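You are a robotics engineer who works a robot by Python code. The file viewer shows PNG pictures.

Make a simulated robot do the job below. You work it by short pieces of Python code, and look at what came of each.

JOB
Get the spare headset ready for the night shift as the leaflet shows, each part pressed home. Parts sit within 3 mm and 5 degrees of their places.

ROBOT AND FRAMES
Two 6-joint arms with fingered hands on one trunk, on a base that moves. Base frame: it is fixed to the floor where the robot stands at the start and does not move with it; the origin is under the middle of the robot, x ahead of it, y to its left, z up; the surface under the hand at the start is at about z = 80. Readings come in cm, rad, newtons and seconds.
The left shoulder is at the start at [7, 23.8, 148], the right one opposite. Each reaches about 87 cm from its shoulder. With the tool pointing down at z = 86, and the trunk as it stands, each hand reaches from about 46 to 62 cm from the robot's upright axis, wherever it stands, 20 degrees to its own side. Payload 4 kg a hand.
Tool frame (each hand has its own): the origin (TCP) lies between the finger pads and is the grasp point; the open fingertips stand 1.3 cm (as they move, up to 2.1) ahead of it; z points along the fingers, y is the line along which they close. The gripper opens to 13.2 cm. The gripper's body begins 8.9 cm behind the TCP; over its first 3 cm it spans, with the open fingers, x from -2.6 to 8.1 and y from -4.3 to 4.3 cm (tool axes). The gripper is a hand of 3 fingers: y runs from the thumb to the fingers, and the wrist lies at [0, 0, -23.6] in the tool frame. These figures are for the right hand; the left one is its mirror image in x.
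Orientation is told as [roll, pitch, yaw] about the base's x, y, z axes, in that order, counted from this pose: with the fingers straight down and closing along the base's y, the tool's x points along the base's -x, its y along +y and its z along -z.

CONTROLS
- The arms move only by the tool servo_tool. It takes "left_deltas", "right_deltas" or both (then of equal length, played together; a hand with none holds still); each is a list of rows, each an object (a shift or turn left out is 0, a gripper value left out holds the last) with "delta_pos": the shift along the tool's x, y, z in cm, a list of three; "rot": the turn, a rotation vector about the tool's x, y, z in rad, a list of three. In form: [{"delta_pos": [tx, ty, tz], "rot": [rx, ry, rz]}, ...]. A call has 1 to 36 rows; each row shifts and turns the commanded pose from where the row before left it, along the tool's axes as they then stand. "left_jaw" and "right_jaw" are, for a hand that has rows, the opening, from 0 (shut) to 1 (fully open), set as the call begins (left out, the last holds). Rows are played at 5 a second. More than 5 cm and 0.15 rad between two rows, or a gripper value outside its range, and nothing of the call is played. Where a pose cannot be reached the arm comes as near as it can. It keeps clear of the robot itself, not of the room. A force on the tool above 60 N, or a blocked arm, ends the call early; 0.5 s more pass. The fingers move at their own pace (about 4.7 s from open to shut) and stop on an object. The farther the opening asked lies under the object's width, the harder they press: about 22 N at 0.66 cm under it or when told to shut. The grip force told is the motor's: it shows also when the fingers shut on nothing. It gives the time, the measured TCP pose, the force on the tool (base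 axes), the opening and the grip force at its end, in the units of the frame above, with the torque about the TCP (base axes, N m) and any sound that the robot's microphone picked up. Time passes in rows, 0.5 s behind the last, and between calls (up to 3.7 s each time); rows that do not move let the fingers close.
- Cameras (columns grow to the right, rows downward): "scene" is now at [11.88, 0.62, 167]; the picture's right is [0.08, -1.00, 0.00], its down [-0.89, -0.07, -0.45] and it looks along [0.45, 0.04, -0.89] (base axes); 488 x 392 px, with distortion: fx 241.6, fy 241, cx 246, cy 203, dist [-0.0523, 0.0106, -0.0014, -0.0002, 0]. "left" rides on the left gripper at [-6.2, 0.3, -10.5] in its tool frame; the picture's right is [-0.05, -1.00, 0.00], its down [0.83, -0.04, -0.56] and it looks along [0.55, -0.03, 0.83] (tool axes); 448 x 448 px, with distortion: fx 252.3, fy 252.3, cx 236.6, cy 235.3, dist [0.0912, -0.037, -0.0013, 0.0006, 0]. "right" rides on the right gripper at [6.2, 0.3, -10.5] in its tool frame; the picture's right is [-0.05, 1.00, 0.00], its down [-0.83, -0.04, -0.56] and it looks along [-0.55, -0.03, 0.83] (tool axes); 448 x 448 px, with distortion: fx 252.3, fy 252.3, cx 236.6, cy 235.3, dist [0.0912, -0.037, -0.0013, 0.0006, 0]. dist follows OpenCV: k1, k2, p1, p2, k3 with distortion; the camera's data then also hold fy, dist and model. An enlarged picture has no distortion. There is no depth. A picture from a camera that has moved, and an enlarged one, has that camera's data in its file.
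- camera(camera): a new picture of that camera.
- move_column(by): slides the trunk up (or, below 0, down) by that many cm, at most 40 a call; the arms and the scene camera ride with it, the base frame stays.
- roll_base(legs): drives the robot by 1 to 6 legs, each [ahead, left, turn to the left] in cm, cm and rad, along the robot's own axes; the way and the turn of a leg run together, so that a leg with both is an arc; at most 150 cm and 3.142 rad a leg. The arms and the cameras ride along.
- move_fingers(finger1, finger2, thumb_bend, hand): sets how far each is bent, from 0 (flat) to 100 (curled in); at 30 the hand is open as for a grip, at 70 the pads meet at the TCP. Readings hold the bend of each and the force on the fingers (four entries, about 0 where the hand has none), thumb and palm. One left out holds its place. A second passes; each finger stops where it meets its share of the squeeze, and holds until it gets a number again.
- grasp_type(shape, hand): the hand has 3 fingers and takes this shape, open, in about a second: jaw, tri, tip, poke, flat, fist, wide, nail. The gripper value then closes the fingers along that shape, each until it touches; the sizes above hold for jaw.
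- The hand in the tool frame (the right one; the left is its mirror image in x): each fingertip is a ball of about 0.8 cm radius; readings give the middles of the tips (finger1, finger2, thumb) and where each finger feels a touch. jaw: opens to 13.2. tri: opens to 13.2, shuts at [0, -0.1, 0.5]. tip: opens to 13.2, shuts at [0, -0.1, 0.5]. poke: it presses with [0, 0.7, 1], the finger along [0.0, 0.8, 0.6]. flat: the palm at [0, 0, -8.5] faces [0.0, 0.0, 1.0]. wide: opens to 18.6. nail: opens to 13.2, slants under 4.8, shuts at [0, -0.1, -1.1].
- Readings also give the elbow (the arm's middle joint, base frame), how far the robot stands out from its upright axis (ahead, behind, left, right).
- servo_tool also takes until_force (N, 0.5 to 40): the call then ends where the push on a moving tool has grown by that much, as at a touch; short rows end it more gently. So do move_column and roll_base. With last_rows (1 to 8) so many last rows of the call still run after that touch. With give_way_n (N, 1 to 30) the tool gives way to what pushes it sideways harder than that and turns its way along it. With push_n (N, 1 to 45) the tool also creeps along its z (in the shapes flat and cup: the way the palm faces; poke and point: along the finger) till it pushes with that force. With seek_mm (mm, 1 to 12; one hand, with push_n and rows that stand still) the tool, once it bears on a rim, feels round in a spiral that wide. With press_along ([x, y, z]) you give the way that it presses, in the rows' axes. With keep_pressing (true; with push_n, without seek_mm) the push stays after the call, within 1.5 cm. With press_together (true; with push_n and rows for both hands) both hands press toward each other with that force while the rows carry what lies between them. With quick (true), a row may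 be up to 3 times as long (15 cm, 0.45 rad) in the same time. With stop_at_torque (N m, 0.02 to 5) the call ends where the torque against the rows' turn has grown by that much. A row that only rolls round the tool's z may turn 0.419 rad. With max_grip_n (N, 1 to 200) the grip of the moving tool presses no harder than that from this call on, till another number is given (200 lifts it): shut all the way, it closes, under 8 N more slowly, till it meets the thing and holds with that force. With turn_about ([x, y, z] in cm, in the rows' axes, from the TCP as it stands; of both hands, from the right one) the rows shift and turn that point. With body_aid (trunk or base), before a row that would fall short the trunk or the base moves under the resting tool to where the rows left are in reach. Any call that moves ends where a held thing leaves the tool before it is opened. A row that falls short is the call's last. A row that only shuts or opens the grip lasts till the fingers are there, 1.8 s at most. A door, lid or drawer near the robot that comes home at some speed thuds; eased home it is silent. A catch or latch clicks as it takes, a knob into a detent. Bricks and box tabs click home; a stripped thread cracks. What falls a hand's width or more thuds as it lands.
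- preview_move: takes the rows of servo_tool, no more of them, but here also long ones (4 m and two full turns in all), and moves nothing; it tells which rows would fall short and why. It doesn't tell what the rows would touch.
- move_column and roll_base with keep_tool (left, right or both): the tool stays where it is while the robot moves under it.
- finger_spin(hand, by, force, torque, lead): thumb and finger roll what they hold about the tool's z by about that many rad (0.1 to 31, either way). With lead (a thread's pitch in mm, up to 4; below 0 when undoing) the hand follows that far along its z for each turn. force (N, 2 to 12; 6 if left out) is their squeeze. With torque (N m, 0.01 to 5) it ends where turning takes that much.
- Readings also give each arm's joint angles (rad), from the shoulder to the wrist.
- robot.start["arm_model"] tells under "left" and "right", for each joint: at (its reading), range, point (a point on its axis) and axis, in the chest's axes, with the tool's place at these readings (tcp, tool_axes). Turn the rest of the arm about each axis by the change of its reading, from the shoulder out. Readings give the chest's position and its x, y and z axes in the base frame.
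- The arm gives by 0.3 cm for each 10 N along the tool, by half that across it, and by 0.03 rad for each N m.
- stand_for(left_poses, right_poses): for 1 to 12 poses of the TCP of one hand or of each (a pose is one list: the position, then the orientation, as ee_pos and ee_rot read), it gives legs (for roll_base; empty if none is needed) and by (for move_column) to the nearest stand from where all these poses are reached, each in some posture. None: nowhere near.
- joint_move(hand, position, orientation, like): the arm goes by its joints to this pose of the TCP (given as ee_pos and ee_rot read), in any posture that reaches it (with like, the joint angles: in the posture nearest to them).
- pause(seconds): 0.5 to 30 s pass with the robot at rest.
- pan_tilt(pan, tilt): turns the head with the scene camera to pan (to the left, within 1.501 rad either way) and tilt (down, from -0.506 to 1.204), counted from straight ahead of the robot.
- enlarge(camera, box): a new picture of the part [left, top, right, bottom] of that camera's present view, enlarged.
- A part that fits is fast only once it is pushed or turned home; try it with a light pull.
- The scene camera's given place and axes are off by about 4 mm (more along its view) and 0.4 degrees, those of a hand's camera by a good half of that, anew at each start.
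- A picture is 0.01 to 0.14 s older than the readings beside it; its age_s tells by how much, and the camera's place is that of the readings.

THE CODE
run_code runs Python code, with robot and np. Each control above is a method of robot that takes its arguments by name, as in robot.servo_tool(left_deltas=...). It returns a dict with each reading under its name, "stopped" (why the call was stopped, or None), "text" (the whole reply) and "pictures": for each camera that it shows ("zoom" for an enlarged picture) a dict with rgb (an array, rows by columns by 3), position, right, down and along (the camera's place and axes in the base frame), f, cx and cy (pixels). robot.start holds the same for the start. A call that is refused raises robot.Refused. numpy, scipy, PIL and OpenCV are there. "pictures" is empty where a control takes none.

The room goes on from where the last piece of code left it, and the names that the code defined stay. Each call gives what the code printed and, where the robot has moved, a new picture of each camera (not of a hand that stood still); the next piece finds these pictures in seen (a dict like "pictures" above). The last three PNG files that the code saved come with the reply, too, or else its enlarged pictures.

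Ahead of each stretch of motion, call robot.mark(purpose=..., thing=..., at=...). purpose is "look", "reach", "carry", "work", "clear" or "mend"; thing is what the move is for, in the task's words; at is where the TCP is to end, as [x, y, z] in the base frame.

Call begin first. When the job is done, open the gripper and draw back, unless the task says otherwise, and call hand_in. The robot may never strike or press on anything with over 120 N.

Request:
begin()

```text
The code runs in /workdir/runs/start0.
time_s: 0.0
left_ee_pos: [53.64, 31.41, 107.89]
left_ee_rot: [0.0, -0.002, -0.002]
left_wrist_force: [-0.1, -0.6, 1.0]
left_moment: [0.0, 0.01, 0.02]
left_finger_gap: 13.17
left_grip_force: 0.1
left_shape: jaw
left_bend: [30.0, 30.0, 30.0]
left_finger forces: [0.0, 0.0, 0.0, 0.0, 0.1, 0.0]
left_fingertips: [[-1.19, 7.41, 0.49], [1.22, 7.34, 0.5], [-0.02, -7.41, 0.42]]
left_joint angles: [0.452, 0.216, 0.0, 1.557, 0.215, -2.007, 1.567]
left_elbow: [23.33, 30.86, 121.12]
right_ee_pos: [60.96, -11.83, 110.6]
right_ee_rot: [0.002, 0.001, 0.002]
right_wrist_force: [0.2, 0.3, 0.1]
right_moment: [-0.01, 0.01, -0.03]
right_finger_gap: 13.2
right_grip_force: 0.0
right_shape: jaw
right_bend: [30.0, 30.0, 30.0]
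right_finger forces: [0.1, 0.1, 0.1, 0.0, 0.1, 0.0]
right_fingertips: [[1.14, 7.42, 0.52], [-1.19, 7.4, 0.48], [0.03, -7.46, 0.37]]
right_joint angles: [0.735, -0.253, 0.0, 1.159, -0.197, -1.902, -1.464]
right_elbow: [30.0, -15.61, 127.03]
trunk travel left (down, up): [-92.5, 1.5]
robot x, y, heading: [-0.18, -0.01, -0.002]
stands out: [65.0, 23.5, 39.8, 30.4]
chest position: [0.44, 0.0, 147.89]
chest axes: [[1.0, 0.0, -0.0031], [0.0, 1.0, -0.0007], [0.0031, 0.0007, 1.0]]
head pan, tilt: [0.08, 1.098]
at 0 s; pictures: scene, right, left
```

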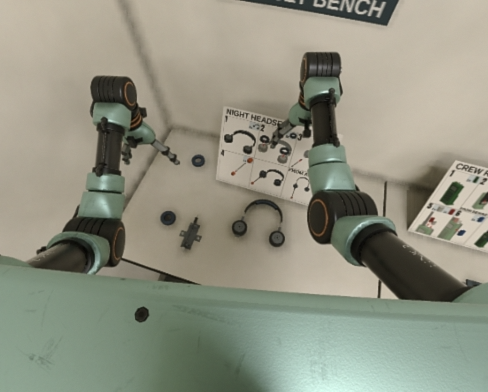

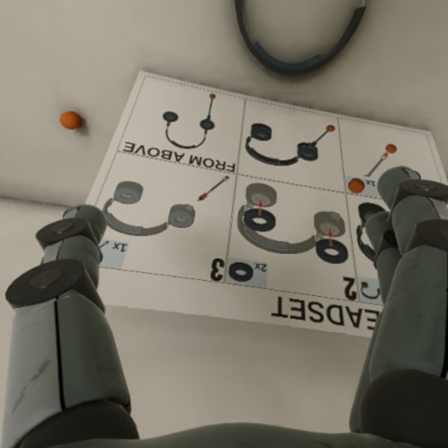

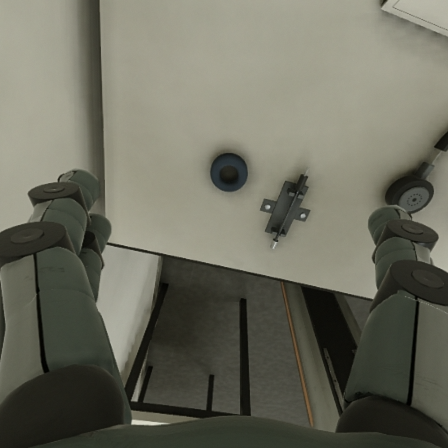

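```python
from PIL import Image
import cv2
print(robot.start.keys())
for k,v in robot.start['pictures'].items():
    print(k,{a:b for a,b in v.items() if a!='rgb'})
print(robot.start['arm_model'])
r=robot.enlarge(camera='right',box=[80,40,448,350])
z=r['pictures']['zoom']; print({a:b for a,b in z.items() if a!='rgb'}, z['rgb'].shape)
Image.fromarray(z['rgb'][::-1,::-1]).save('a.png')
r=robot.enlarge(camera='scene',box=[140,95,330,270])
Image.fromarray(r['pictures']['zoom']['rgb']).save('b.png')
r=robot.enlarge(camera='left',box=[200,140,330,270])
Image.fromarray(r['pictures']['zoom']['rgb']).save('c.png')
```

```text
dict_keys(['stopped', 'text', 'time_s', 'left_ee_pos', 'left_ee_rot', 'left_wrist_force', 'left_moment', 'left_finger_gap', 'left_grip_force', 'left_shape', 'left_bend', 'left_finger forces', 'left_fingertips', 'left_joint angles', 'left_elbow', 'right_ee_pos', 'right_ee_rot', 'right_wrist_force', 'right_moment', 'right_finger_gap', 'right_grip_force', 'right_shape', 'right_bend', 'right_finger forces', 'right_fingertips', 'right_joint angles', 'right_elbow', 'trunk travel left (down, up)', 'robot x, y, heading', 'stands out', 'chest position', 'chest axes', 'head pan, tilt', 'pictures', 'arm_model'])
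scene {'position': array([ 11.88,   0.62, 167.  ]), 'right': array([ 7.980e-02, -9.968e-01,  4.000e-04]), 'down': array([-0.889 , -0.0713, -0.4523]), 'along': array([ 0.4509,  0.0357, -0.8919]), 'f': 241.6, 'cx': 246.0, 'cy': 203.0, 'fy': 241.0, 'dist': array([-0.0523,  0.0106, -0.0014, -0.0002,  0.    ]), 'model': 'radial', 'age_s': 0.032}
right {'position': array([ 54.69, -11.56, 121.14]), 'right': array([5.240e-02, 9.986e-01, 6.000e-04]), 'down': array([ 0.8309, -0.044 ,  0.5548]), 'along': array([ 0.554 , -0.0286, -0.832 ]), 'f': 252.3, 'cx': 236.6, 'cy': 235.3, 'fy': 252.3, 'dist': array([ 0.0912, -0.037 , -0.0013,  0.0006,  0.    ]), 'model': 'radial', 'age_s': 0.044}
left {'position': array([ 59.88,  31.84, 118.52]), 'right': array([ 0.052 , -0.9987, -0.    ]), 'down': array([-0.8303, -0.0433,  0.5556]), 'along': array([-0.5548, -0.0289, -0.8315]), 'f': 252.3, 'cx': 236.6, 'cy': 235.3, 'fy': 252.3, 'dist': array([ 0.0912, -0.037 , -0.0013,  0.0006,  0.    ]), 'model': 'radial', 'age_s': 0.05}
{'left': {'at': [0.45152, 0.21694, 0.0, 1.55718, 0.2145, -2.00626, 1.56678], 'range': [[-1.15192, 2.96706], [-0.40143, 2.56563], [0.0, 0.0], [0.03491, 2.51327], [-2.86234, 2.86234], [-2.00713, 2.00713], [-3.00197, 3.00197]], 'point': [[6.54, 16.69, 0.08], [6.54, 23.67, 0.08], [10.66, 25.74, -8.35], [22.97, 30.59, -26.72], [33.35, 31.26, -25.05], [52.74, 31.32, -15.89], [52.77, 31.33, -21.39]], 'axis': [[0.0, -1.0, -0.0007], [0.8984, -0.0003, 0.4392], [0.0, 0.0, 0.0], [0.0945, -0.9764, -0.1941], [-0.9042, -0.0027, -0.4272], [0.0037, -1.0, -0.0016], [-0.0058, -0.0017, 1.0]], 'slides': [False, False, False, False, False, False, False], 'tcp': [52.88, 31.36, -39.52], 'tool_axes': [[-1.0, 0.0004, -0.0058], [0.0004, 1.0, 0.0017], [0.0058, 0.0017, -1.0]]}, 'right': {'at': [0.73478,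 -0.25237, 0.0, 1.15942, -0.19722, -1.90223, -1.46468], 'range': [[-1.15192, 2.96706], [-0.40143, 2.56563], [0.0, 0.0], [0.03491, 2.51327], [-2.86234, 2.86234], [-2.00713, 2.00713], [-3.00197, 3.00197]], 'point': [[6.54, -16.88, 0.05], [6.54, -23.86, 0.05], [12.8, -21.46, -6.84], [29.63, -15.85, -20.9], [40.01, -14.16, -20.33], [60.14, -12.02, -13.25], [60.17, -12.01, -18.75]], 'axis': [[0.0, -1.0, -0.0007], [-0.7398, 0.0004, -0.6728], [0.0, 0.0, 0.0], [0.168, -0.9682, -0.1854], [0.9386, 0.0996, 0.3303], [0.1057, -0.9944, -0.0004], [0.0052, 0.001, -1.0]], 'slides': [False, False, False, False, False, False, False], 'tcp': [60.27, -12.0, -36.88], 'tool_axes': [[-1.0, 0.0003, -0.0052], [0.0003, 1.0, 0.001], [0.0052, 0.001, -1.0]]}}
{'position': array([ 54.69, -11.56, 121.14]), 'right': array([5.240e-02, 9.986e-01, 6.000e-04]), 'down': array([ 0.8309, -0.044 ,  0.5548]), 'along': array([ 0.554 , -0.0286, -0.832 ]), 'f': 319.1, 'cx': 192.4, 'cy': 270.9, 'age_s': 0.044} (448, 448, 3)
at 0 s; pictures: a.png, b.png, c.png
```

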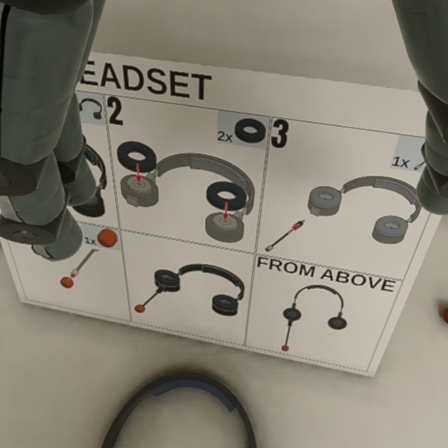

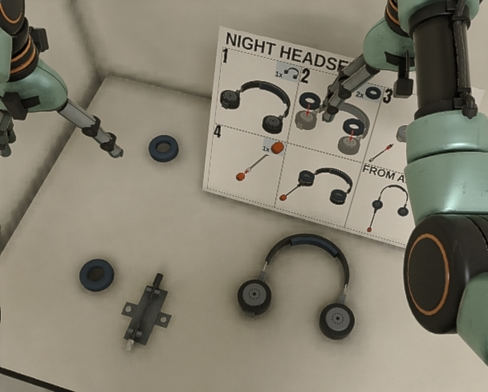

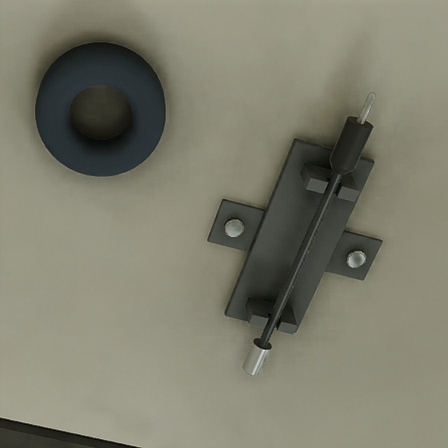

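```python
def zoom(cam,box,name=None,flip=False,scale=2):
    r=robot.enlarge(camera=cam,box=box)
    z=r['pictures']['zoom']
    if name:
        im=z['rgb'][::-1,::-1] if flip else z['rgb']
        im=Image.fromarray(np.ascontiguousarray(im))
        im.resize((int(im.width*scale),int(im.height*scale)),Image.BICUBIC).save(name)
    return z
zoom('right',[95,150,235,290],'a.png',True)
zoom('right',[225,165,365,305],'b.png',True)
zoom('right',[325,100,440,215],'c.png',True)
```

```text
at 0 s; pictures: a.png, b.png, c.png
```

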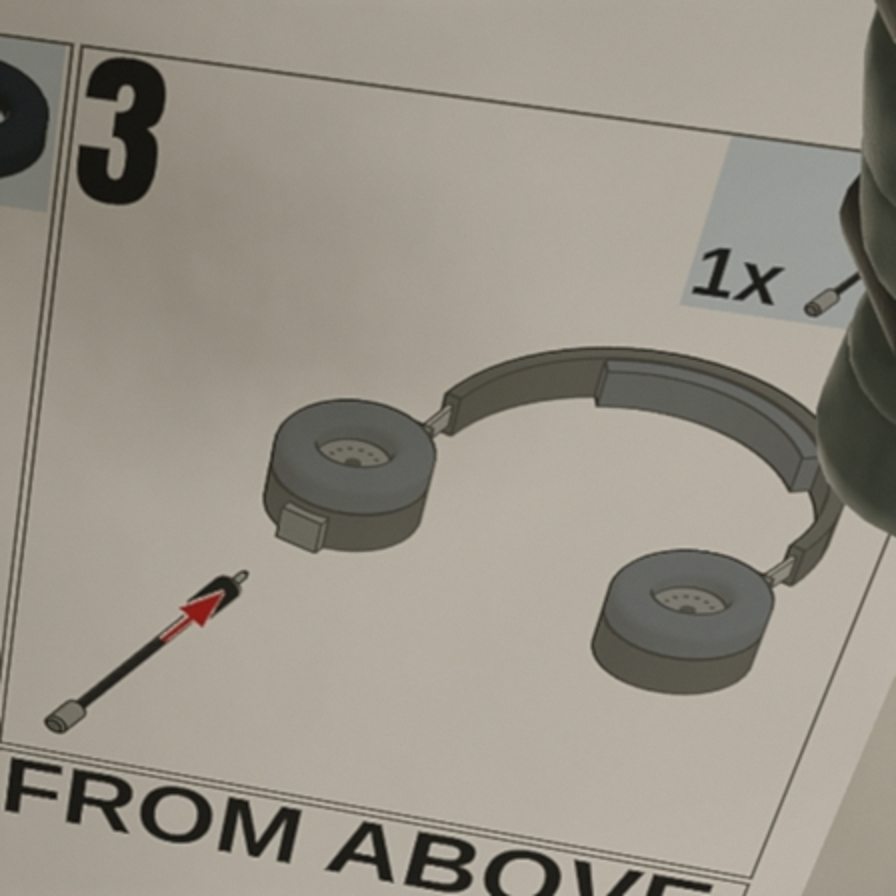

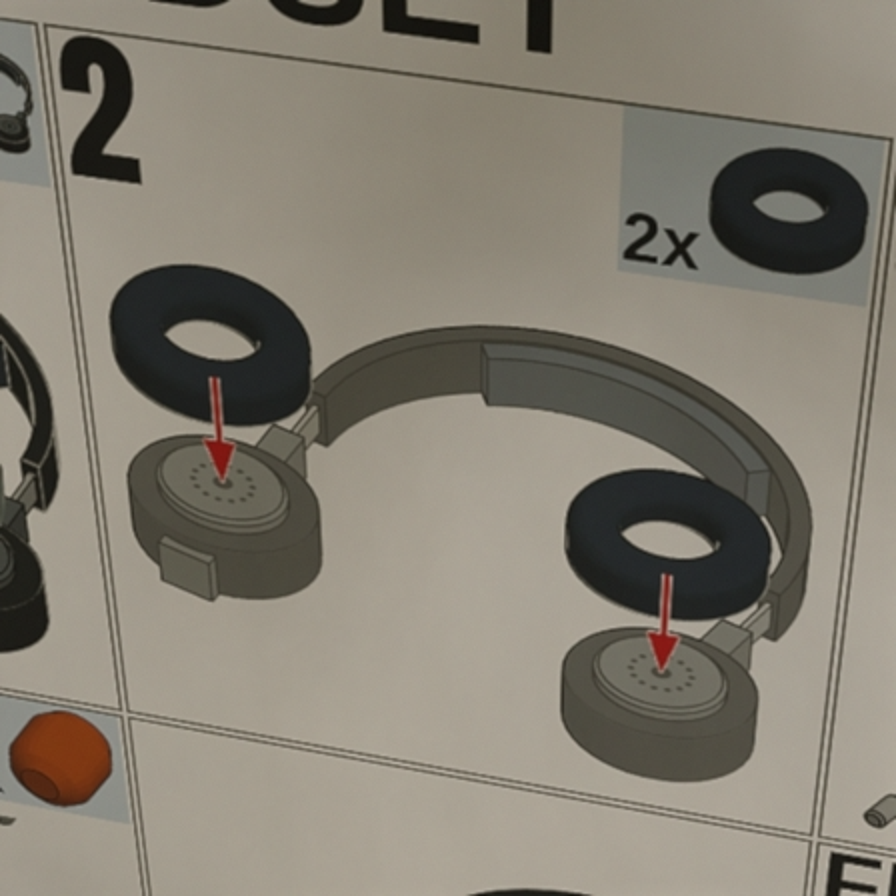

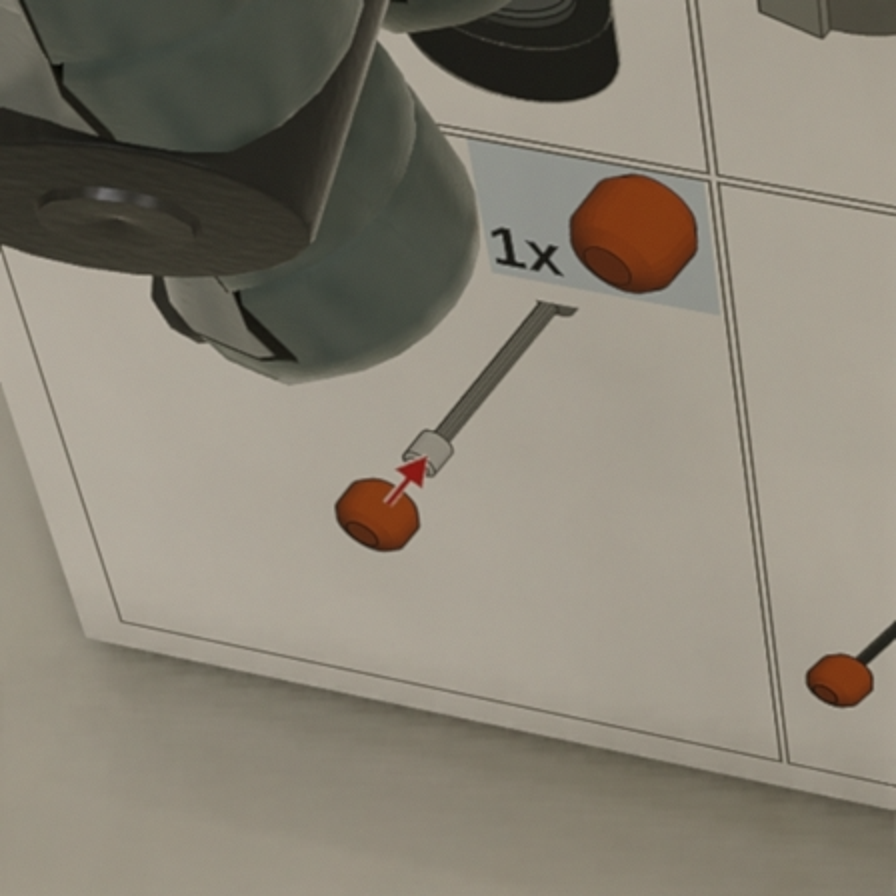

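```python
zoom('right',[135,70,245,180],'a.png',True)
zoom('right',[235,90,345,200],'b.png',True)
zF=zoom('right',[35,85,110,160],'c.png',False)
```

```text
at 0 s; pictures: a.png, b.png, c.png
```

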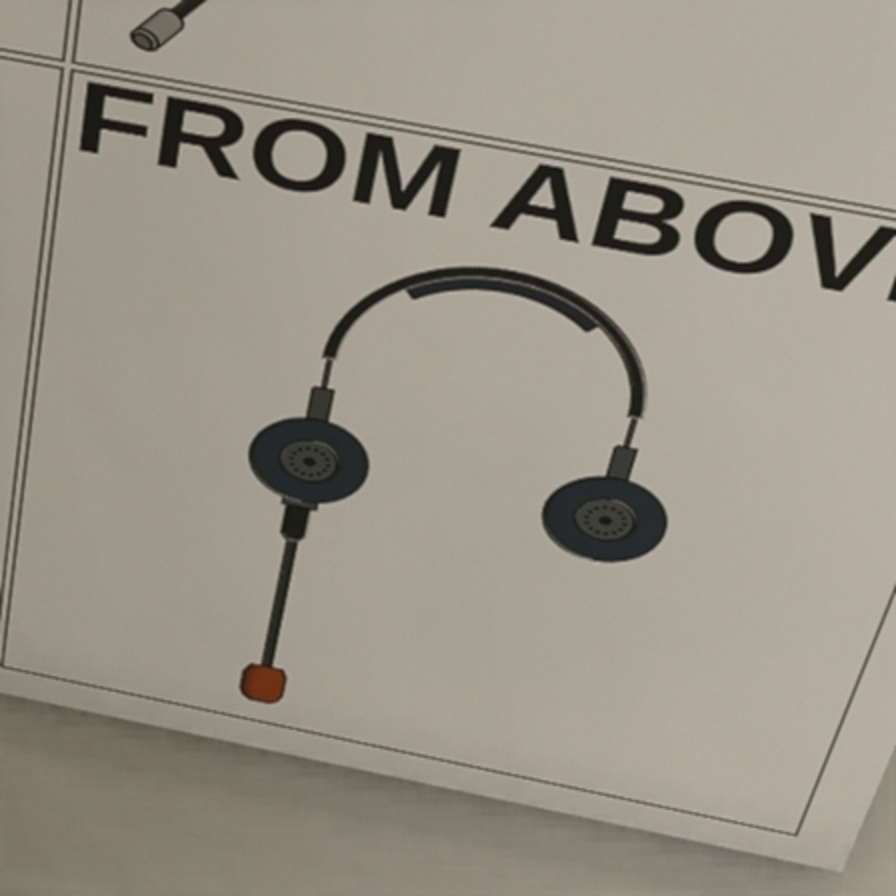

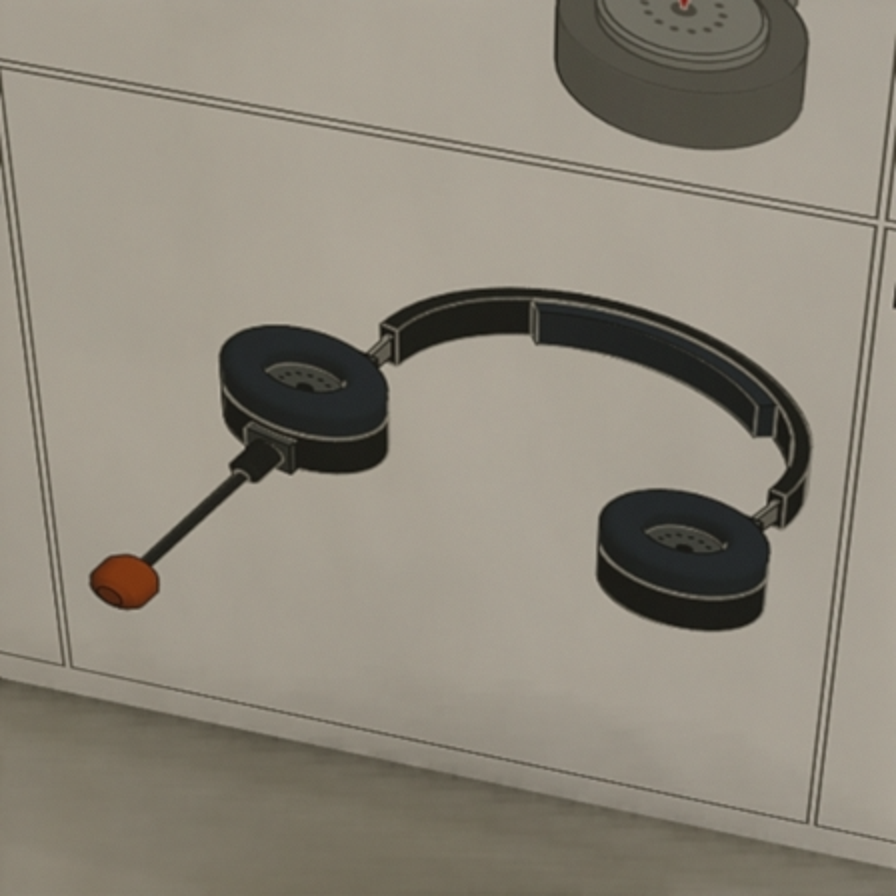

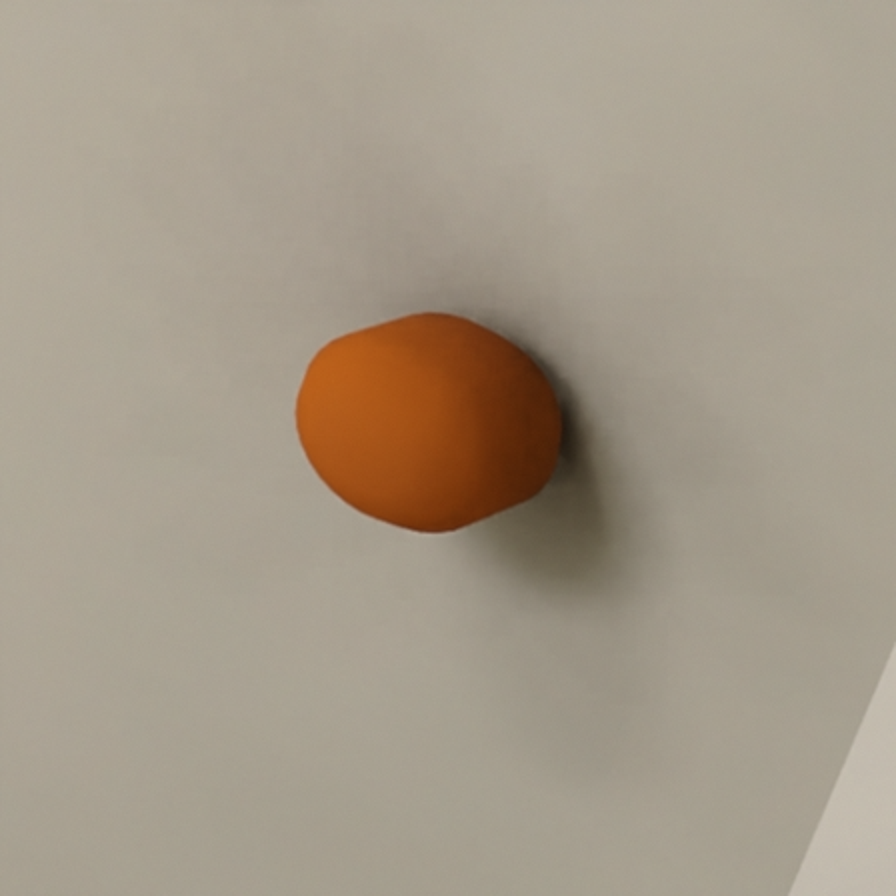

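```python
zH=zoom('scene',[220,190,301,255],'a.png')
zHl=zoom('left',[373,150,448,225],'b.png')
zB=zoom('scene',[145,195,226,260],'c.png')
```

```text
at 0 s; pictures: a.png, b.png, c.png
```

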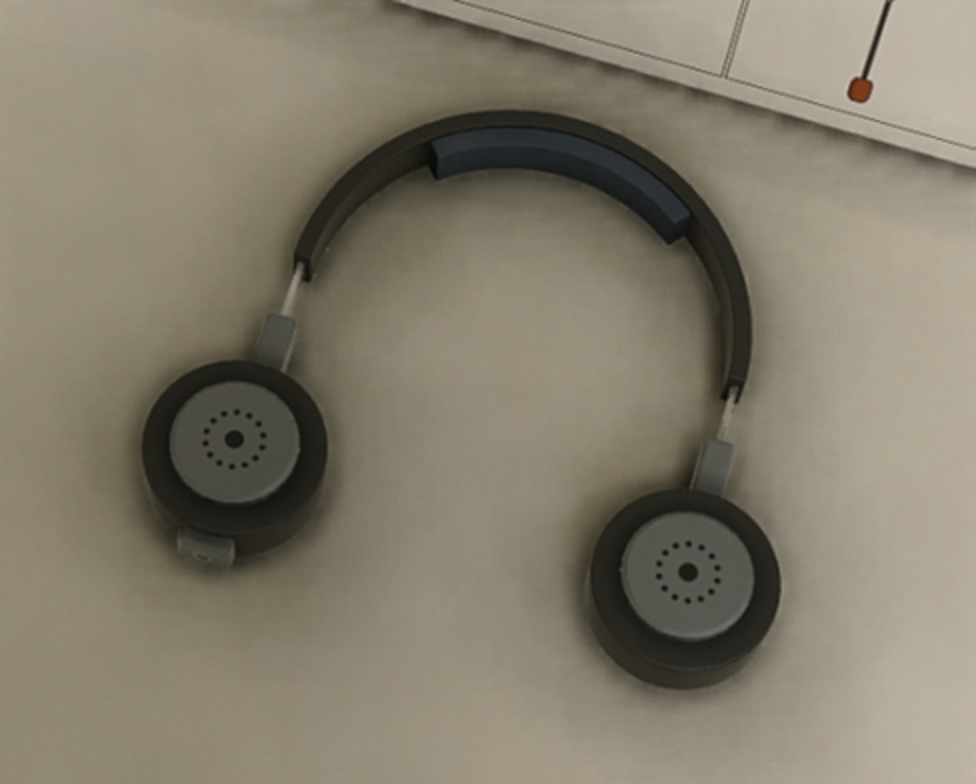

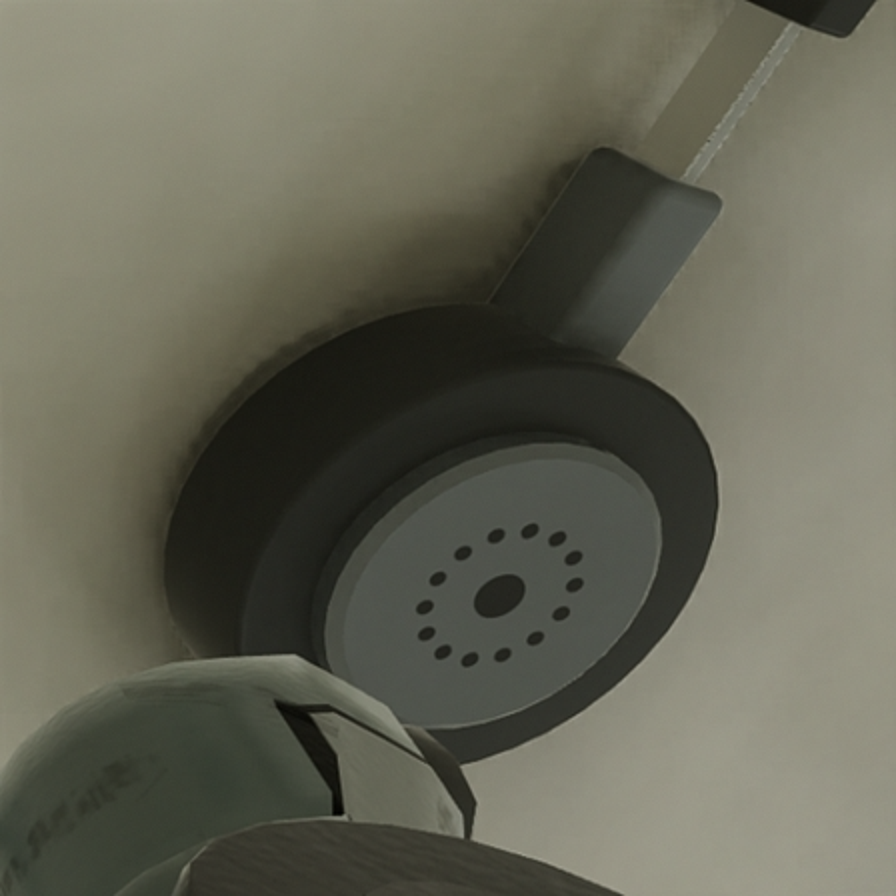

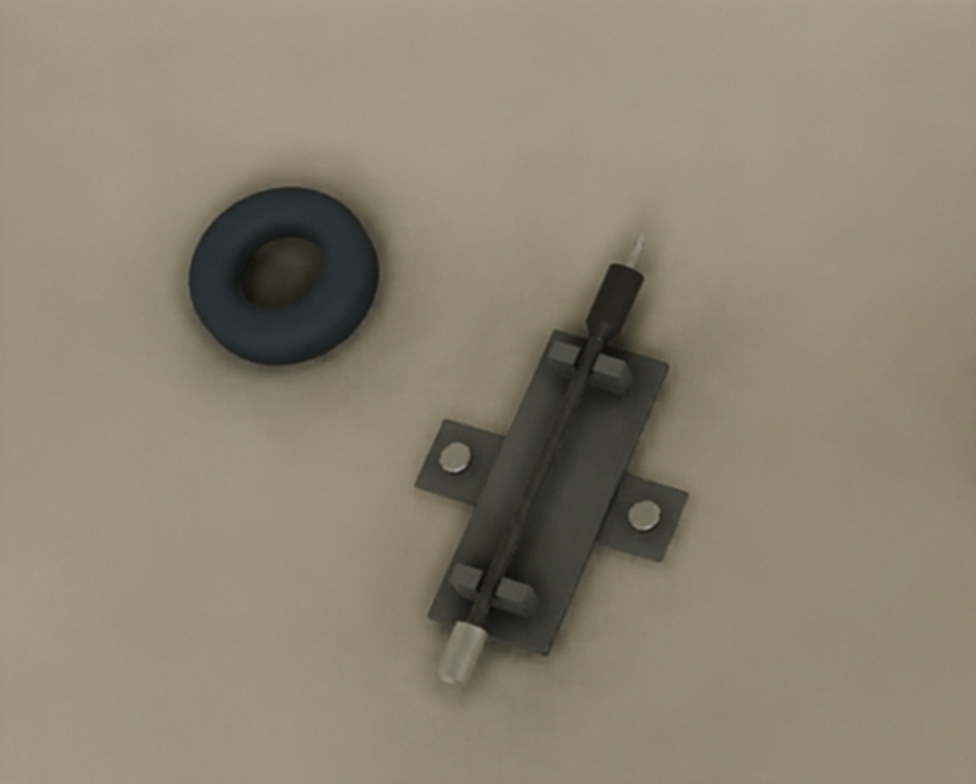

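```python
from scipy.spatial.transform import Rotation as Rot
def ray(z,u,v,s=1):
    # u,v in picture scaled by s
    u=(u+0.5)/s-0.5; v=(v+0.5)/s-0.5
    if 'dist' in z and z.get('dist') is not None:
        K=np.array([[z['f'],0,z['cx']],[0,z.get('fy',z['f']),z['cy']],[0,0,1]])
        p=cv2.undistortPoints(np.array([[[u,v]]],float),K,np.array(z['dist']))[0,0]
    else:
        p=[(u-z['cx'])/z['f'],(v-z['cy'])/z.get('fy',z['f'])]
    d=p[0]*np.array(z['right'])+p[1]*np.array(z['down'])+np.array(z['along'])
    return np.array(z['position'],float),d/np.linalg.norm(d)
def onz(z,u,v,h,s=1):
    o,d=ray(z,u,v,s); return o+d*(h-o[2])/d[2]
def tri(*rays):
    A=np.zeros((3,3));b=np.zeros(3)
    for o,d in rays:
        M=np.eye(3)-np.outer(d,d);A+=M;b+=M@o
    p=np.linalg.solve(A,b)
    return p,[round(float(np.linalg.norm(np.cross(p-o,d))),3) for o,d in rays]
def proj(z,P,s=1):
    P=np.atleast_2d(P)-np.array(z['position'])
    x=P@np.array(z['right']);y=P@np.array(z['down']);w=P@np.array(z['along'])
    if 'dist' in z and z.get('dist') is not None:
        K=np.array([[z['f'],0,z['cx']],[0,z.get('fy',z['f']),z['cy']],[0,0,1]])
        uv=cv2.projectPoints(np.stack([x,y,w],1),np.zeros(3),np.zeros(3),K,np.array(z['dist']))[0][:,0]
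    else:
        uv=np.stack([x/w*z['f']+z['cx'],y/w*z.get('fy',z['f'])+z['cy']],1)
    return (uv+0.5)*s-0.5
np.set_printoptions(precision=3,suppress=True)
zBl=zoom('left',[200,140,330,270])
print('left cup',tri(ray(zH,234,439,2),ray(zHl,499,595,2)))
print('screw1',tri(ray(zB,455,457,2),ray(zBl,234,228)))
print('screw2',tri(ray(zB,644,515,2),ray(zBl,356.5,259)))
print('plug tip',tri(ray(zB,641,236,2),ray(zBl,373,93)))
print('mic end',tri(ray(zB,451,682,2),ray(zBl,252,372)))
print('corner',tri(ray(zB,689,493,2),ray(zBl,382,240)))
print('corner',tri(ray(zB,415,486,2),ray(zBl,207.5,240)))
print('cushion',tri(ray(zB,284,275,2),ray(zBl,100.5,109)))
zA=zoom('scene',[130,90,430,330],'a.png')
zC2=zoom('scene',[160,130,241,195],'b.png')
zR=zoom('right',[225,0,375,100],'c.png')
```

```text
left cup (array([44.194,  5.395, 83.984]), [0.312, 0.312])
screw1 (array([40.759, 26.289, 81.512]), [0.564, 0.564])
screw2 (array([39.391, 20.128, 81.459]), [0.516, 0.516])
plug tip (array([48.091, 21.484, 83.126]), [0.462, 0.462])
mic end (array([33.318, 24.603, 82.77 ]), [0.562, 0.562])
corner (array([40.32 , 18.963, 81.112]), [0.477, 0.477])
corner (array([39.838, 27.442, 81.113]), [0.588, 0.588])
cushion (array([46.312, 32.847, 81.815]), [0.629, 0.629])
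at 0 s; pictures: a.png, b.png, c.png
```

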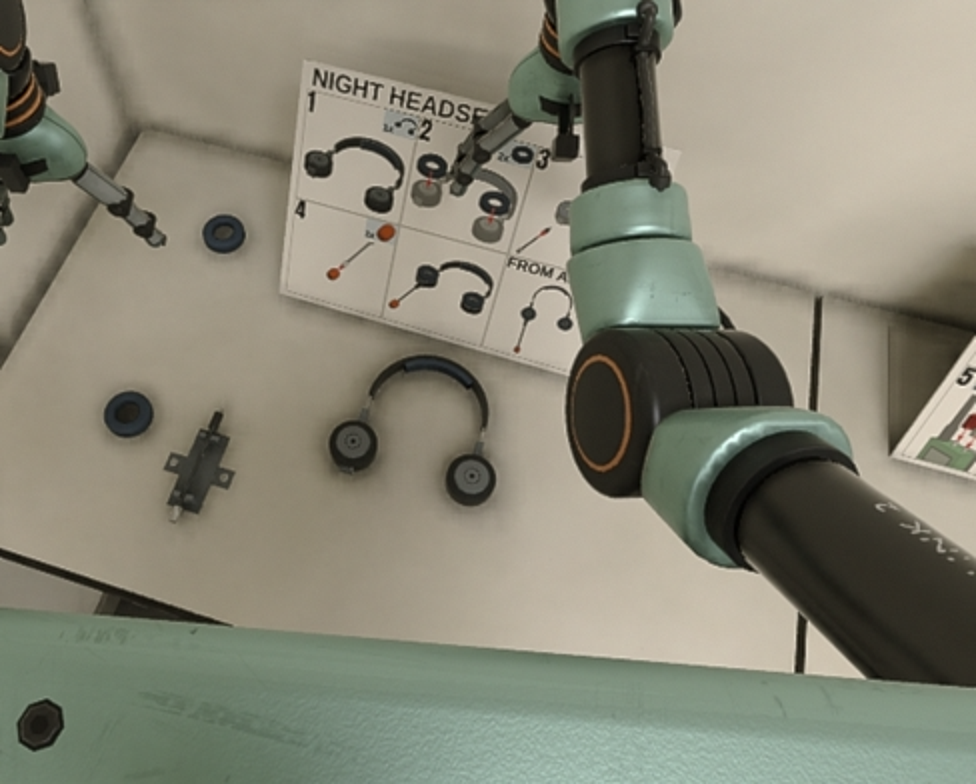

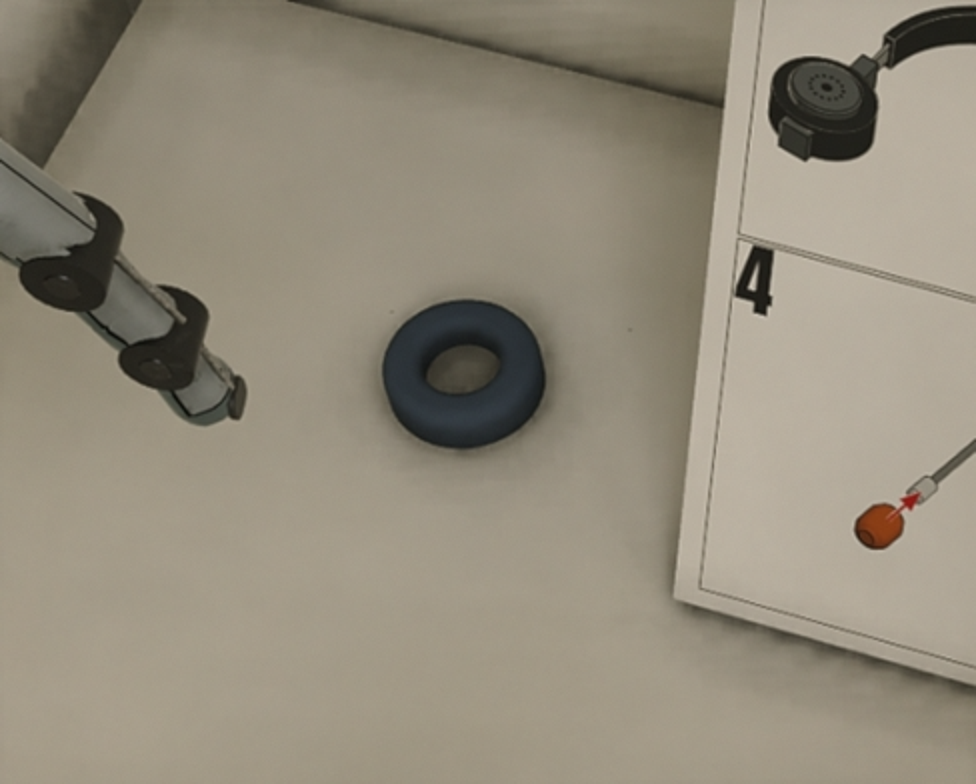

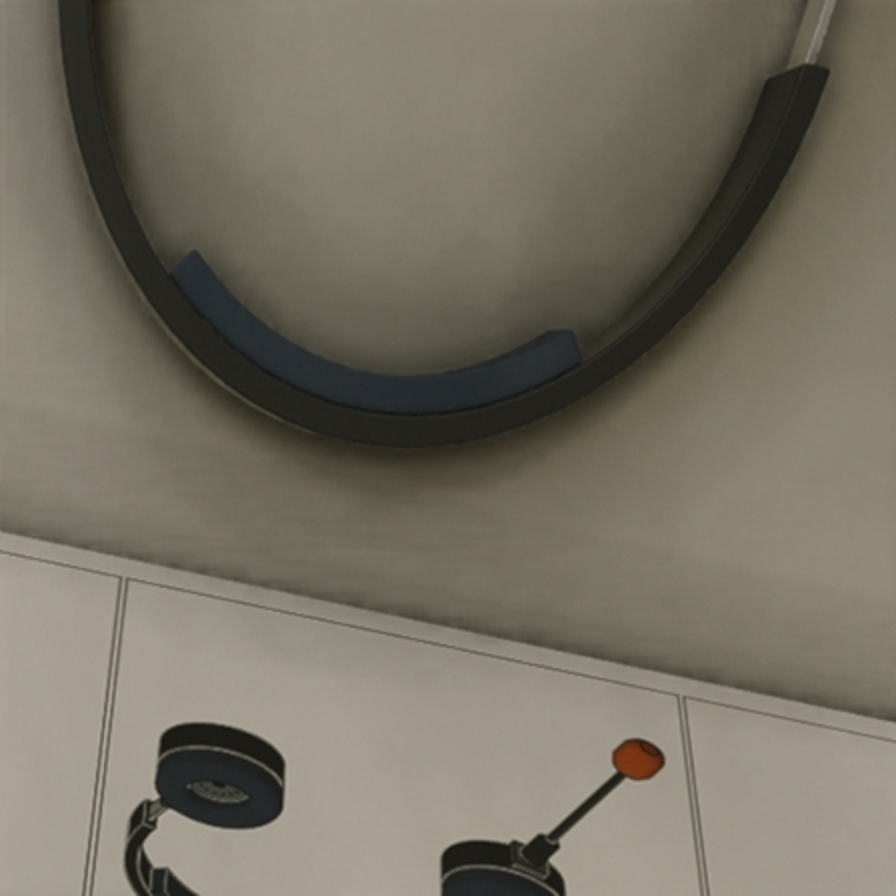

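```python
def reaim(z,target,up=(0,0,1),size=800,halfw=3.0):
    o=np.array(z['position'],float);a=np.array(target)-o;D=np.linalg.norm(a);a/=D
    r=np.cross(a,up);r/=np.linalg.norm(r);d=np.cross(a,r)
    f=size/2/(halfw/D);c=(size-1)/2
    uu,vv=np.meshgrid(np.arange(size),np.arange(size))
    P=o+((uu-c)/f)[...,None]*r+((vv-c)/f)[...,None]*d+a
    uv=proj(z,P.reshape(-1,3)).reshape(size,size,2).astype(np.float32)
    im=cv2.remap(z['rgb'],uv[...,0],uv[...,1],cv2.INTER_CUBIC)
    return dict(rgb=im,position=o,right=r,down=d,along=a,f=f,cx=c,cy=c)
def bright(im,g=0.55):
    return (255*(im/255.)**g).astype(np.uint8)
pf=onz(zF,429,422,81.3,2);print('foam',pf)
v=reaim(zF,pf,halfw=2.5);Image.fromarray(v['rgb']).save('a.png');print(v['along'])
print('c2',onz(zC2,464,373,81.2,2))
print('cups',onz(zH,234,439,83.3,2),onz(zH,688,572,83.3,2))
print('edge',onz(zA,0,550,80,2),onz(zA,230,625,80,2))
L=robot.start['pictures']['left']
print('edge',onz(L,107,243,80),onz(L,372,296,80),onz(L,101,0,80))
print('back',onz(zA,140,132,80,2),onz(zA,820,297,80,2))
Rr=robot.start['pictures']['right']
print('leaflet BL',tri(ray(zA,280,293,2),ray(Rr,431,131)))
print('leaflet foam pic',tri(ray(zA,394,304,2),ray(Rr,331,128)))
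print('leaflet 3',tri(ray(zA,543,160,2),ray(Rr,217,270)))
print('leaflet 2',tri(ray(zA,425,131,2),ray(Rr,349,288)))
print('leaflet BR',onz(Rr,139,71,80.3))
zJ=zoom('scene',[222,210,262,242],'b.png')
```

```text
foam [ 60.546 -35.238  81.3  ]
[ 0.125 -0.507 -0.853]
c2 [74.362 26.612 81.2  ]
cups [44.216  5.647 83.3  ] [41.03  -8.455 83.3  ]
edge [28.906 45.074 80.   ] [22.863 17.364 80.   ]
edge [31.223 54.196 80.   ] [20.169  0.998 80.   ] [64.271 46.94  80.   ]
back [93.21  43.064 80.   ] [ 71.277 -55.254  80.   ]
leaflet BL (array([65.612, 17.424, 79.775]), [0.579, 0.579])
leaflet foam pic (array([63.336,  1.704, 82.829]), [0.586, 0.586])
leaflet 3 (array([ 78.435, -15.313,  94.674]), [0.425, 0.425])
leaflet 2 (array([ 76.265,  -0.167, 100.767]), [0.253, 0.253])
leaflet BR [ 55.186 -24.478  80.3  ]
at 0 s; pictures: a.png, b.png
```

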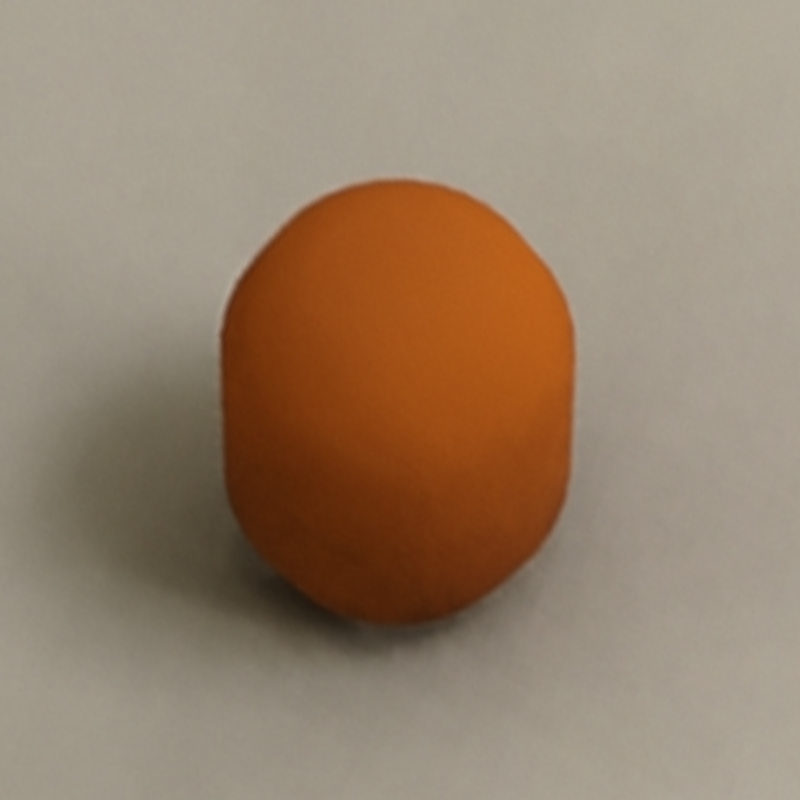

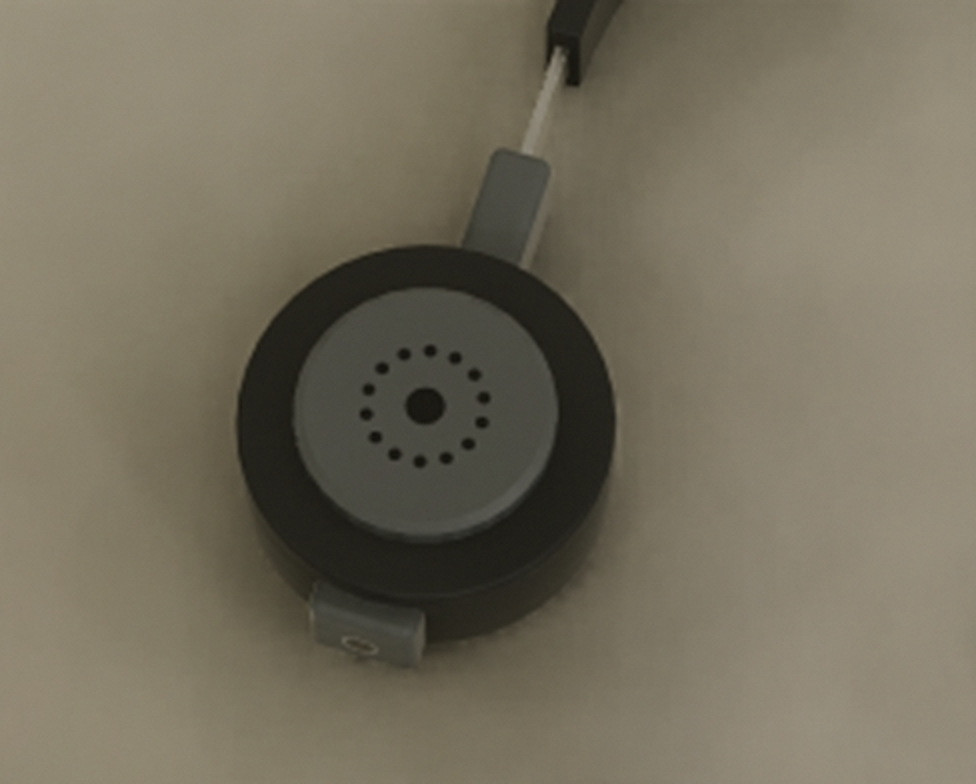

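```python
from scipy.optimize import least_squares
AM=robot.start['arm_model']
R0=np.diag([-1.,1,-1])
def rpy2R(rpy): return Rot.from_euler('xyz',rpy).as_matrix()@R0
def R2rpy(R): return Rot.from_matrix(R@R0).as_euler('xyz')
def fk(h,q):
    m=AM[h];p=np.array(m['tcp'],float);R=np.array(m['tool_axes'],float).T
    for i in range(6,-1,-1):
        a=np.array(m['axis'][i],float)
        if np.linalg.norm(a)<.5: continue
        M=Rot.from_rotvec(a/np.linalg.norm(a)*(q[i]-m['at'][i])).as_matrix();c=np.array(m['point'][i])
        p=c+M@(p-c);R=M@R
    return p,R
def Rz(a): return Rot.from_euler('z',a).as_matrix()
def Ry(a): return Rot.from_euler('y',a).as_matrix()
def Rx(a): return Rot.from_euler('x',a).as_matrix()
idx=[0,1,3,4,5,6]
def ik(h,p,R,base=(0,0,0),dz=0,q0=None):
    B=Rz(base[2]);c=np.array([base[0],base[1],147.5+dz])+B@np.array([0.8,0,0])
    pc=B.T@(np.array(p)-c);Rc=B.T@R
    m=AM[h];lo=np.array(m['range'])[idx,0];hi=np.array(m['range'])[idx,1]
    def res(x):
        q=np.zeros(7);q[idx]=x;pp,RR=fk(h,q)
        return np.r_[pp-pc,20*Rot.from_matrix(RR@Rc.T).as_rotvec()]
    x0=np.clip(np.array(q0 if q0 is not None else m['at'])[idx],lo+1e-3,hi-1e-3)
    s=least_squares(res,x0,bounds=(lo,hi))
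    return s.x.round(2),round(float(np.linalg.norm(s.fun)),2)
D=rpy2R([0,0,0])
for base in [(0,0,0),(0,0,-0.37),(5,0,-0.37)]:
  for dz in [0,-12,-25]:
    print(base,dz)
    for n,p in dict(c1=[46.3,32.8,81.4],c2=[74.4,26.6,81.4],cupL=[44.2,5.5,84],cupR=[41,-8.5,84],cupRup=[41,-8.5,89],boom=[46,22,83],jack=[38.5,6.8,81.6]).items():
        print('  ',n,ik('left',p,Rz(-0.21)@D,base,dz))
print(robot.stand_for(left_poses=[[74.4,26.6,81.4,0,0,0]])['text'])
print(robot.stand_for(left_poses=[[74.4,26.6,81.4,0,0,0],[46.3,32.8,81.4,0,0,0],[44.2,5.5,84,0,0,0],[41,-8.5,84,0,0,0]])['text'])
print(robot.stand_for(left_poses=[[46.3,32.8,81.4,0,0,0],[44.2,5.5,84,0,0,0],[41,-8.5,84,0,0,0]])['text'])
print(robot.stand_for(left_poses=[[46.3,32.8,81.4,0,0,0],[44.2,5.5,84,0,0,0]])['text'])
```

```text
(0, 0, 0) 0
   c1 (array([ 0.23,  0.18,  1.02,  0.18, -1.26,  1.26]), 0.0)
   c2 (array([ 0.84,  0.03,  0.19,  0.03, -0.7 ,  1.32]), 11.98)
   cupL (array([ 0.16, -0.38,  1.1 , -0.39, -1.3 ,  1.54]), 0.0)
   cupR (array([ 0.72, -0.4 ,  0.03, -0.09, -0.9 ,  1.71]), 6.67)
   cupRup (array([ 0.43, -0.4 ,  0.71, -0.07, -1.35,  1.59]), 8.8)
   boom (array([ 0.17, -0.04,  1.17, -0.04, -1.35,  1.38]), 0.0)
   jack (array([-0.02, -0.38,  1.24, -0.41, -1.25,  1.49]), 0.0)
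(0, 0, 0) -12
   c1 (array([ 0.14,  0.25,  1.51,  0.25, -1.66,  1.35]), 0.0)
   c2 (array([ 1.01,  0.04,  0.19,  0.02, -0.96,  1.32]), 7.0)
   cupL (array([ 0.15, -0.4 ,  1.5 , -0.3 , -1.71,  1.4 ]), 2.82)
   cupR (array([ 0.35, -0.4 ,  1.07, -0.  , -1.65,  1.54]), 10.91)
   cupRup (array([ 0.35, -0.4 ,  1.24,  0.04, -1.82,  1.55]), 12.15)
   boom (array([ 0.13, -0.05,  1.61, -0.05, -1.74,  1.36]), 0.0)
   jack (array([-0.05, -0.4 ,  1.66, -0.29, -1.66,  1.33]), 3.18)
(0, 0, 0) -25
   c1 (array([ 0.2 ,  0.35,  1.83,  0.39, -2.01,  1.46]), 0.27)
   c2 (array([ 1.2 ,  0.04,  0.19,  0.02, -1.26,  1.32]), 3.67)
   cupL (array([ 0.21, -0.4 ,  1.8 , -0.22, -2.01,  1.35]), 5.71)
   cupR (array([ 0.38, -0.4 ,  1.42,  0.12, -2.01,  1.59]), 13.8)
   cupRup (array([ 0.37, -0.4 ,  1.54,  0.19, -2.01,  1.6 ]), 15.25)
   boom (array([ 0.16, -0.11,  1.95, -0.14, -2.01,  1.31]), 2.47)
   jack (array([ 0.01, -0.4 ,  1.99, -0.21, -2.01,  1.28]), 6.01)
(0, 0, -0.37) 0
   c1 (array([-0.22,  0.58,  1.3 ,  0.63, -1.13,  1.57]), 0.0)
   c2 (array([ 0.74,  0.38,  0.19,  0.32, -0.78,  1.29]), 6.99)
   cupL (array([-0.06, -0.07,  1.47, -0.07, -1.41,  1.74]), 0.0)
   cupR (array([ 0.04, -0.38,  1.25, -0.4 , -1.32,  1.85]), 0.0)
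   cupRup (array([ 0.02, -0.4 ,  1.44, -0.37, -1.49,  1.78]), 1.12)
   boom (array([-0.17,  0.36,  1.47,  0.37, -1.31,  1.69]), 0.0)
   jack (array([-0.22, -0.1 ,  1.54, -0.1 , -1.33,  1.73]), 0.0)
(0, 0, -0.37) -12
   c1 (array([-0.44,  0.93,  1.75,  0.87, -1.25,  1.88]), 0.0)
   c2 (array([ 0.92,  0.43,  0.19,  0.27, -1.1 ,  1.27]), 2.06)
   cupL (array([-0.08, -0.1 ,  1.87, -0.1 , -1.79,  1.7 ]), 0.0)
   cupR (array([ 0.04, -0.4 ,  1.64, -0.3 , -1.73,  1.72]), 2.93)
   cupRup (array([ 0.08, -0.4 ,  1.75, -0.28, -1.9 ,  1.7 ]), 3.96)
   boom (array([-0.25,  0.57,  1.89,  0.55, -1.59,  1.9 ]), 0.0)
   jack (array([-0.27, -0.15,  1.97, -0.15, -1.7 ,  1.67]), 0.0)
(0, 0, -0.37) -25
   c1 (array([-0.6 ,  1.57,  1.98,  1.32, -1.12,  2.21]), 2.57)
   c2 (array([ 0.87,  0.5 ,  0.68,  0.32, -1.61,  1.35]), 0.0)
   cupL (array([-0.05, -0.35,  2.21, -0.48, -2.01,  1.46]), 2.83)
   cupR (array([ 0.09, -0.4 ,  1.95, -0.22, -2.01,  1.66]), 6.03)
   cupRup (array([ 0.07, -0.4 ,  2.09, -0.17, -2.01,  1.65]), 8.39)
   boom (array([-0.23,  0.97,  2.18,  0.94, -1.7 ,  2.23]), 0.0)
   jack (array([-0.22, -0.37,  2.32, -0.43, -2.01,  1.44]), 1.14)
(5, 0, -0.37) 0
   c1 (array([-0.39,  0.6 ,  1.45,  0.63, -1.08,  1.65]), 0.0)
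   c2 (array([ 0.71,  0.38,  0.19,  0.34, -0.84,  1.27]), 3.95)
   cupL (array([-0.2 , -0.13,  1.6 , -0.13, -1.4 ,  1.73]), 0.0)
   cupR (array([-0.07, -0.4 ,  1.36, -0.35, -1.33,  1.8 ]), 1.77)
   cupRup (array([-0.09, -0.4 ,  1.54, -0.29, -1.5 ,  1.73]), 3.36)
   boom (array([-0.32,  0.35,  1.61,  0.35, -1.29,  1.75]), 0.0)
   jack (array([-0.35, -0.16,  1.64, -0.16, -1.29,  1.72]), 0.0)
(5, 0, -0.37) -12
   c1 (array([-0.66,  1.05,  1.88,  0.89, -1.1 ,  2.04]), 0.0)
   c2 (array([ 0.66,  0.46,  0.61,  0.36, -1.35,  1.35]), 0.0)
   cupL (array([-0.23, -0.21,  2.01, -0.2 , -1.77,  1.64]), 0.0)
   cupR (array([-0.08, -0.4 ,  1.75, -0.23, -1.75,  1.69]), 5.18)
   cupRup (array([-0.04, -0.4 ,  1.87, -0.2 , -1.93,  1.68]), 6.23)
   boom (array([-0.42,  0.59,  2.03,  0.54, -1.54,  1.98]), 0.0)
   jack (array([-0.43, -0.27,  2.07, -0.25, -1.63,  1.6 ]), 0.0)
(5, 0, -0.37) -25
   c1 (array([-0.67,  1.57,  2.11,  1.21, -1.17,  2.37]), 4.52)
   c2 (array([ 0.59,  0.57,  1.11,  0.47, -1.76,  1.48]), 0.0)
   cupL (array([-0.19, -0.4 ,  2.34, -0.45, -2.01,  1.42]), 2.05)
   cupR (array([-0.07, -0.4 ,  2.1 , -0.12, -2.01,  1.65]), 8.3)
   cupRup (array([-0.1 , -0.4 ,  2.26, -0.05, -2.01,  1.64]), 10.37)
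   boom (array([-0.48,  1.27,  2.34,  1.03, -1.43,  2.47]), 0.0)
   jack (array([-0.35, -0.4 ,  2.42, -0.38, -2.01,  1.41]), 0.94)
legs: [[22.5, 7.5, 0.0], [0.0, 0.0, -0.262]]
by: -10.0
legs: [[0.0, 22.5, 0.0], [0.0, 0.0, -1.047]]
by: -10.0
legs: [[0.0, -7.5, 0.0], [0.0, 0.0, -0.524]]
by: -10.0
legs: [[0.0, -7.5, 0.0], [0.0, 0.0, -0.262]]
by: -10.0
at 0 s; pictures: scene
```

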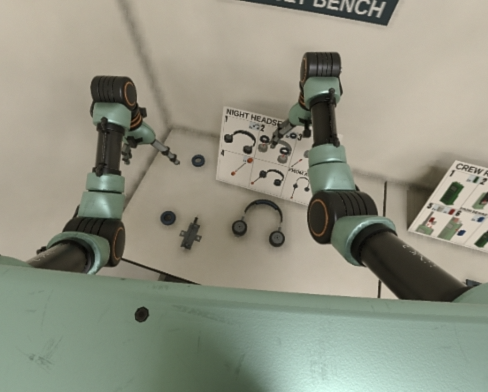

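```python
z=zoom('left',[230,250,430,448]);Image.fromarray(bright(z['rgb'],.45)).resize((896,896)).save('a.png')
def marg(h,q):
    r=np.array(AM[h]['range'])[idx].copy(); r[2,0]=0.42
    return float(np.min(np.minimum(q-r[:,0],r[:,1]-q)))
pts=dict(c1=[46.3,32.8,81.4],c1u=[46.3,32.8,88],c2=[74.4,26.6,81.4],cupL=[44.2,5.5,88],cupR=[41,-8.5,83.5],cupRup=[41,-8.5,87],boom=[41,23,82.5],boomu=[41,23,87])
out=[]
for bx in [-2,2,6]:
 for by in [-4,0,4,8,12]:
  for th in [-0.45,-0.6,-0.75,-0.9]:
   for dz in [-6,-10,-14]:
    ms=[]
    for n in ['c2','cupRup','c1u','cupL','boomu']:
        q,e=ik('left',pts[n],Rz(-0.21)@D,(bx,by,th),dz)
        ms.append(marg('left',q)-e)
        if e>0.05: break
    if min(ms)>0: out.append((round(min(ms),2),bx,by,th,dz,np.round(ms,2)))
for o in sorted(out,key=lambda o:-o[0])[:30]: print(o)
```

```text
at 0 s; pictures: a.png
```

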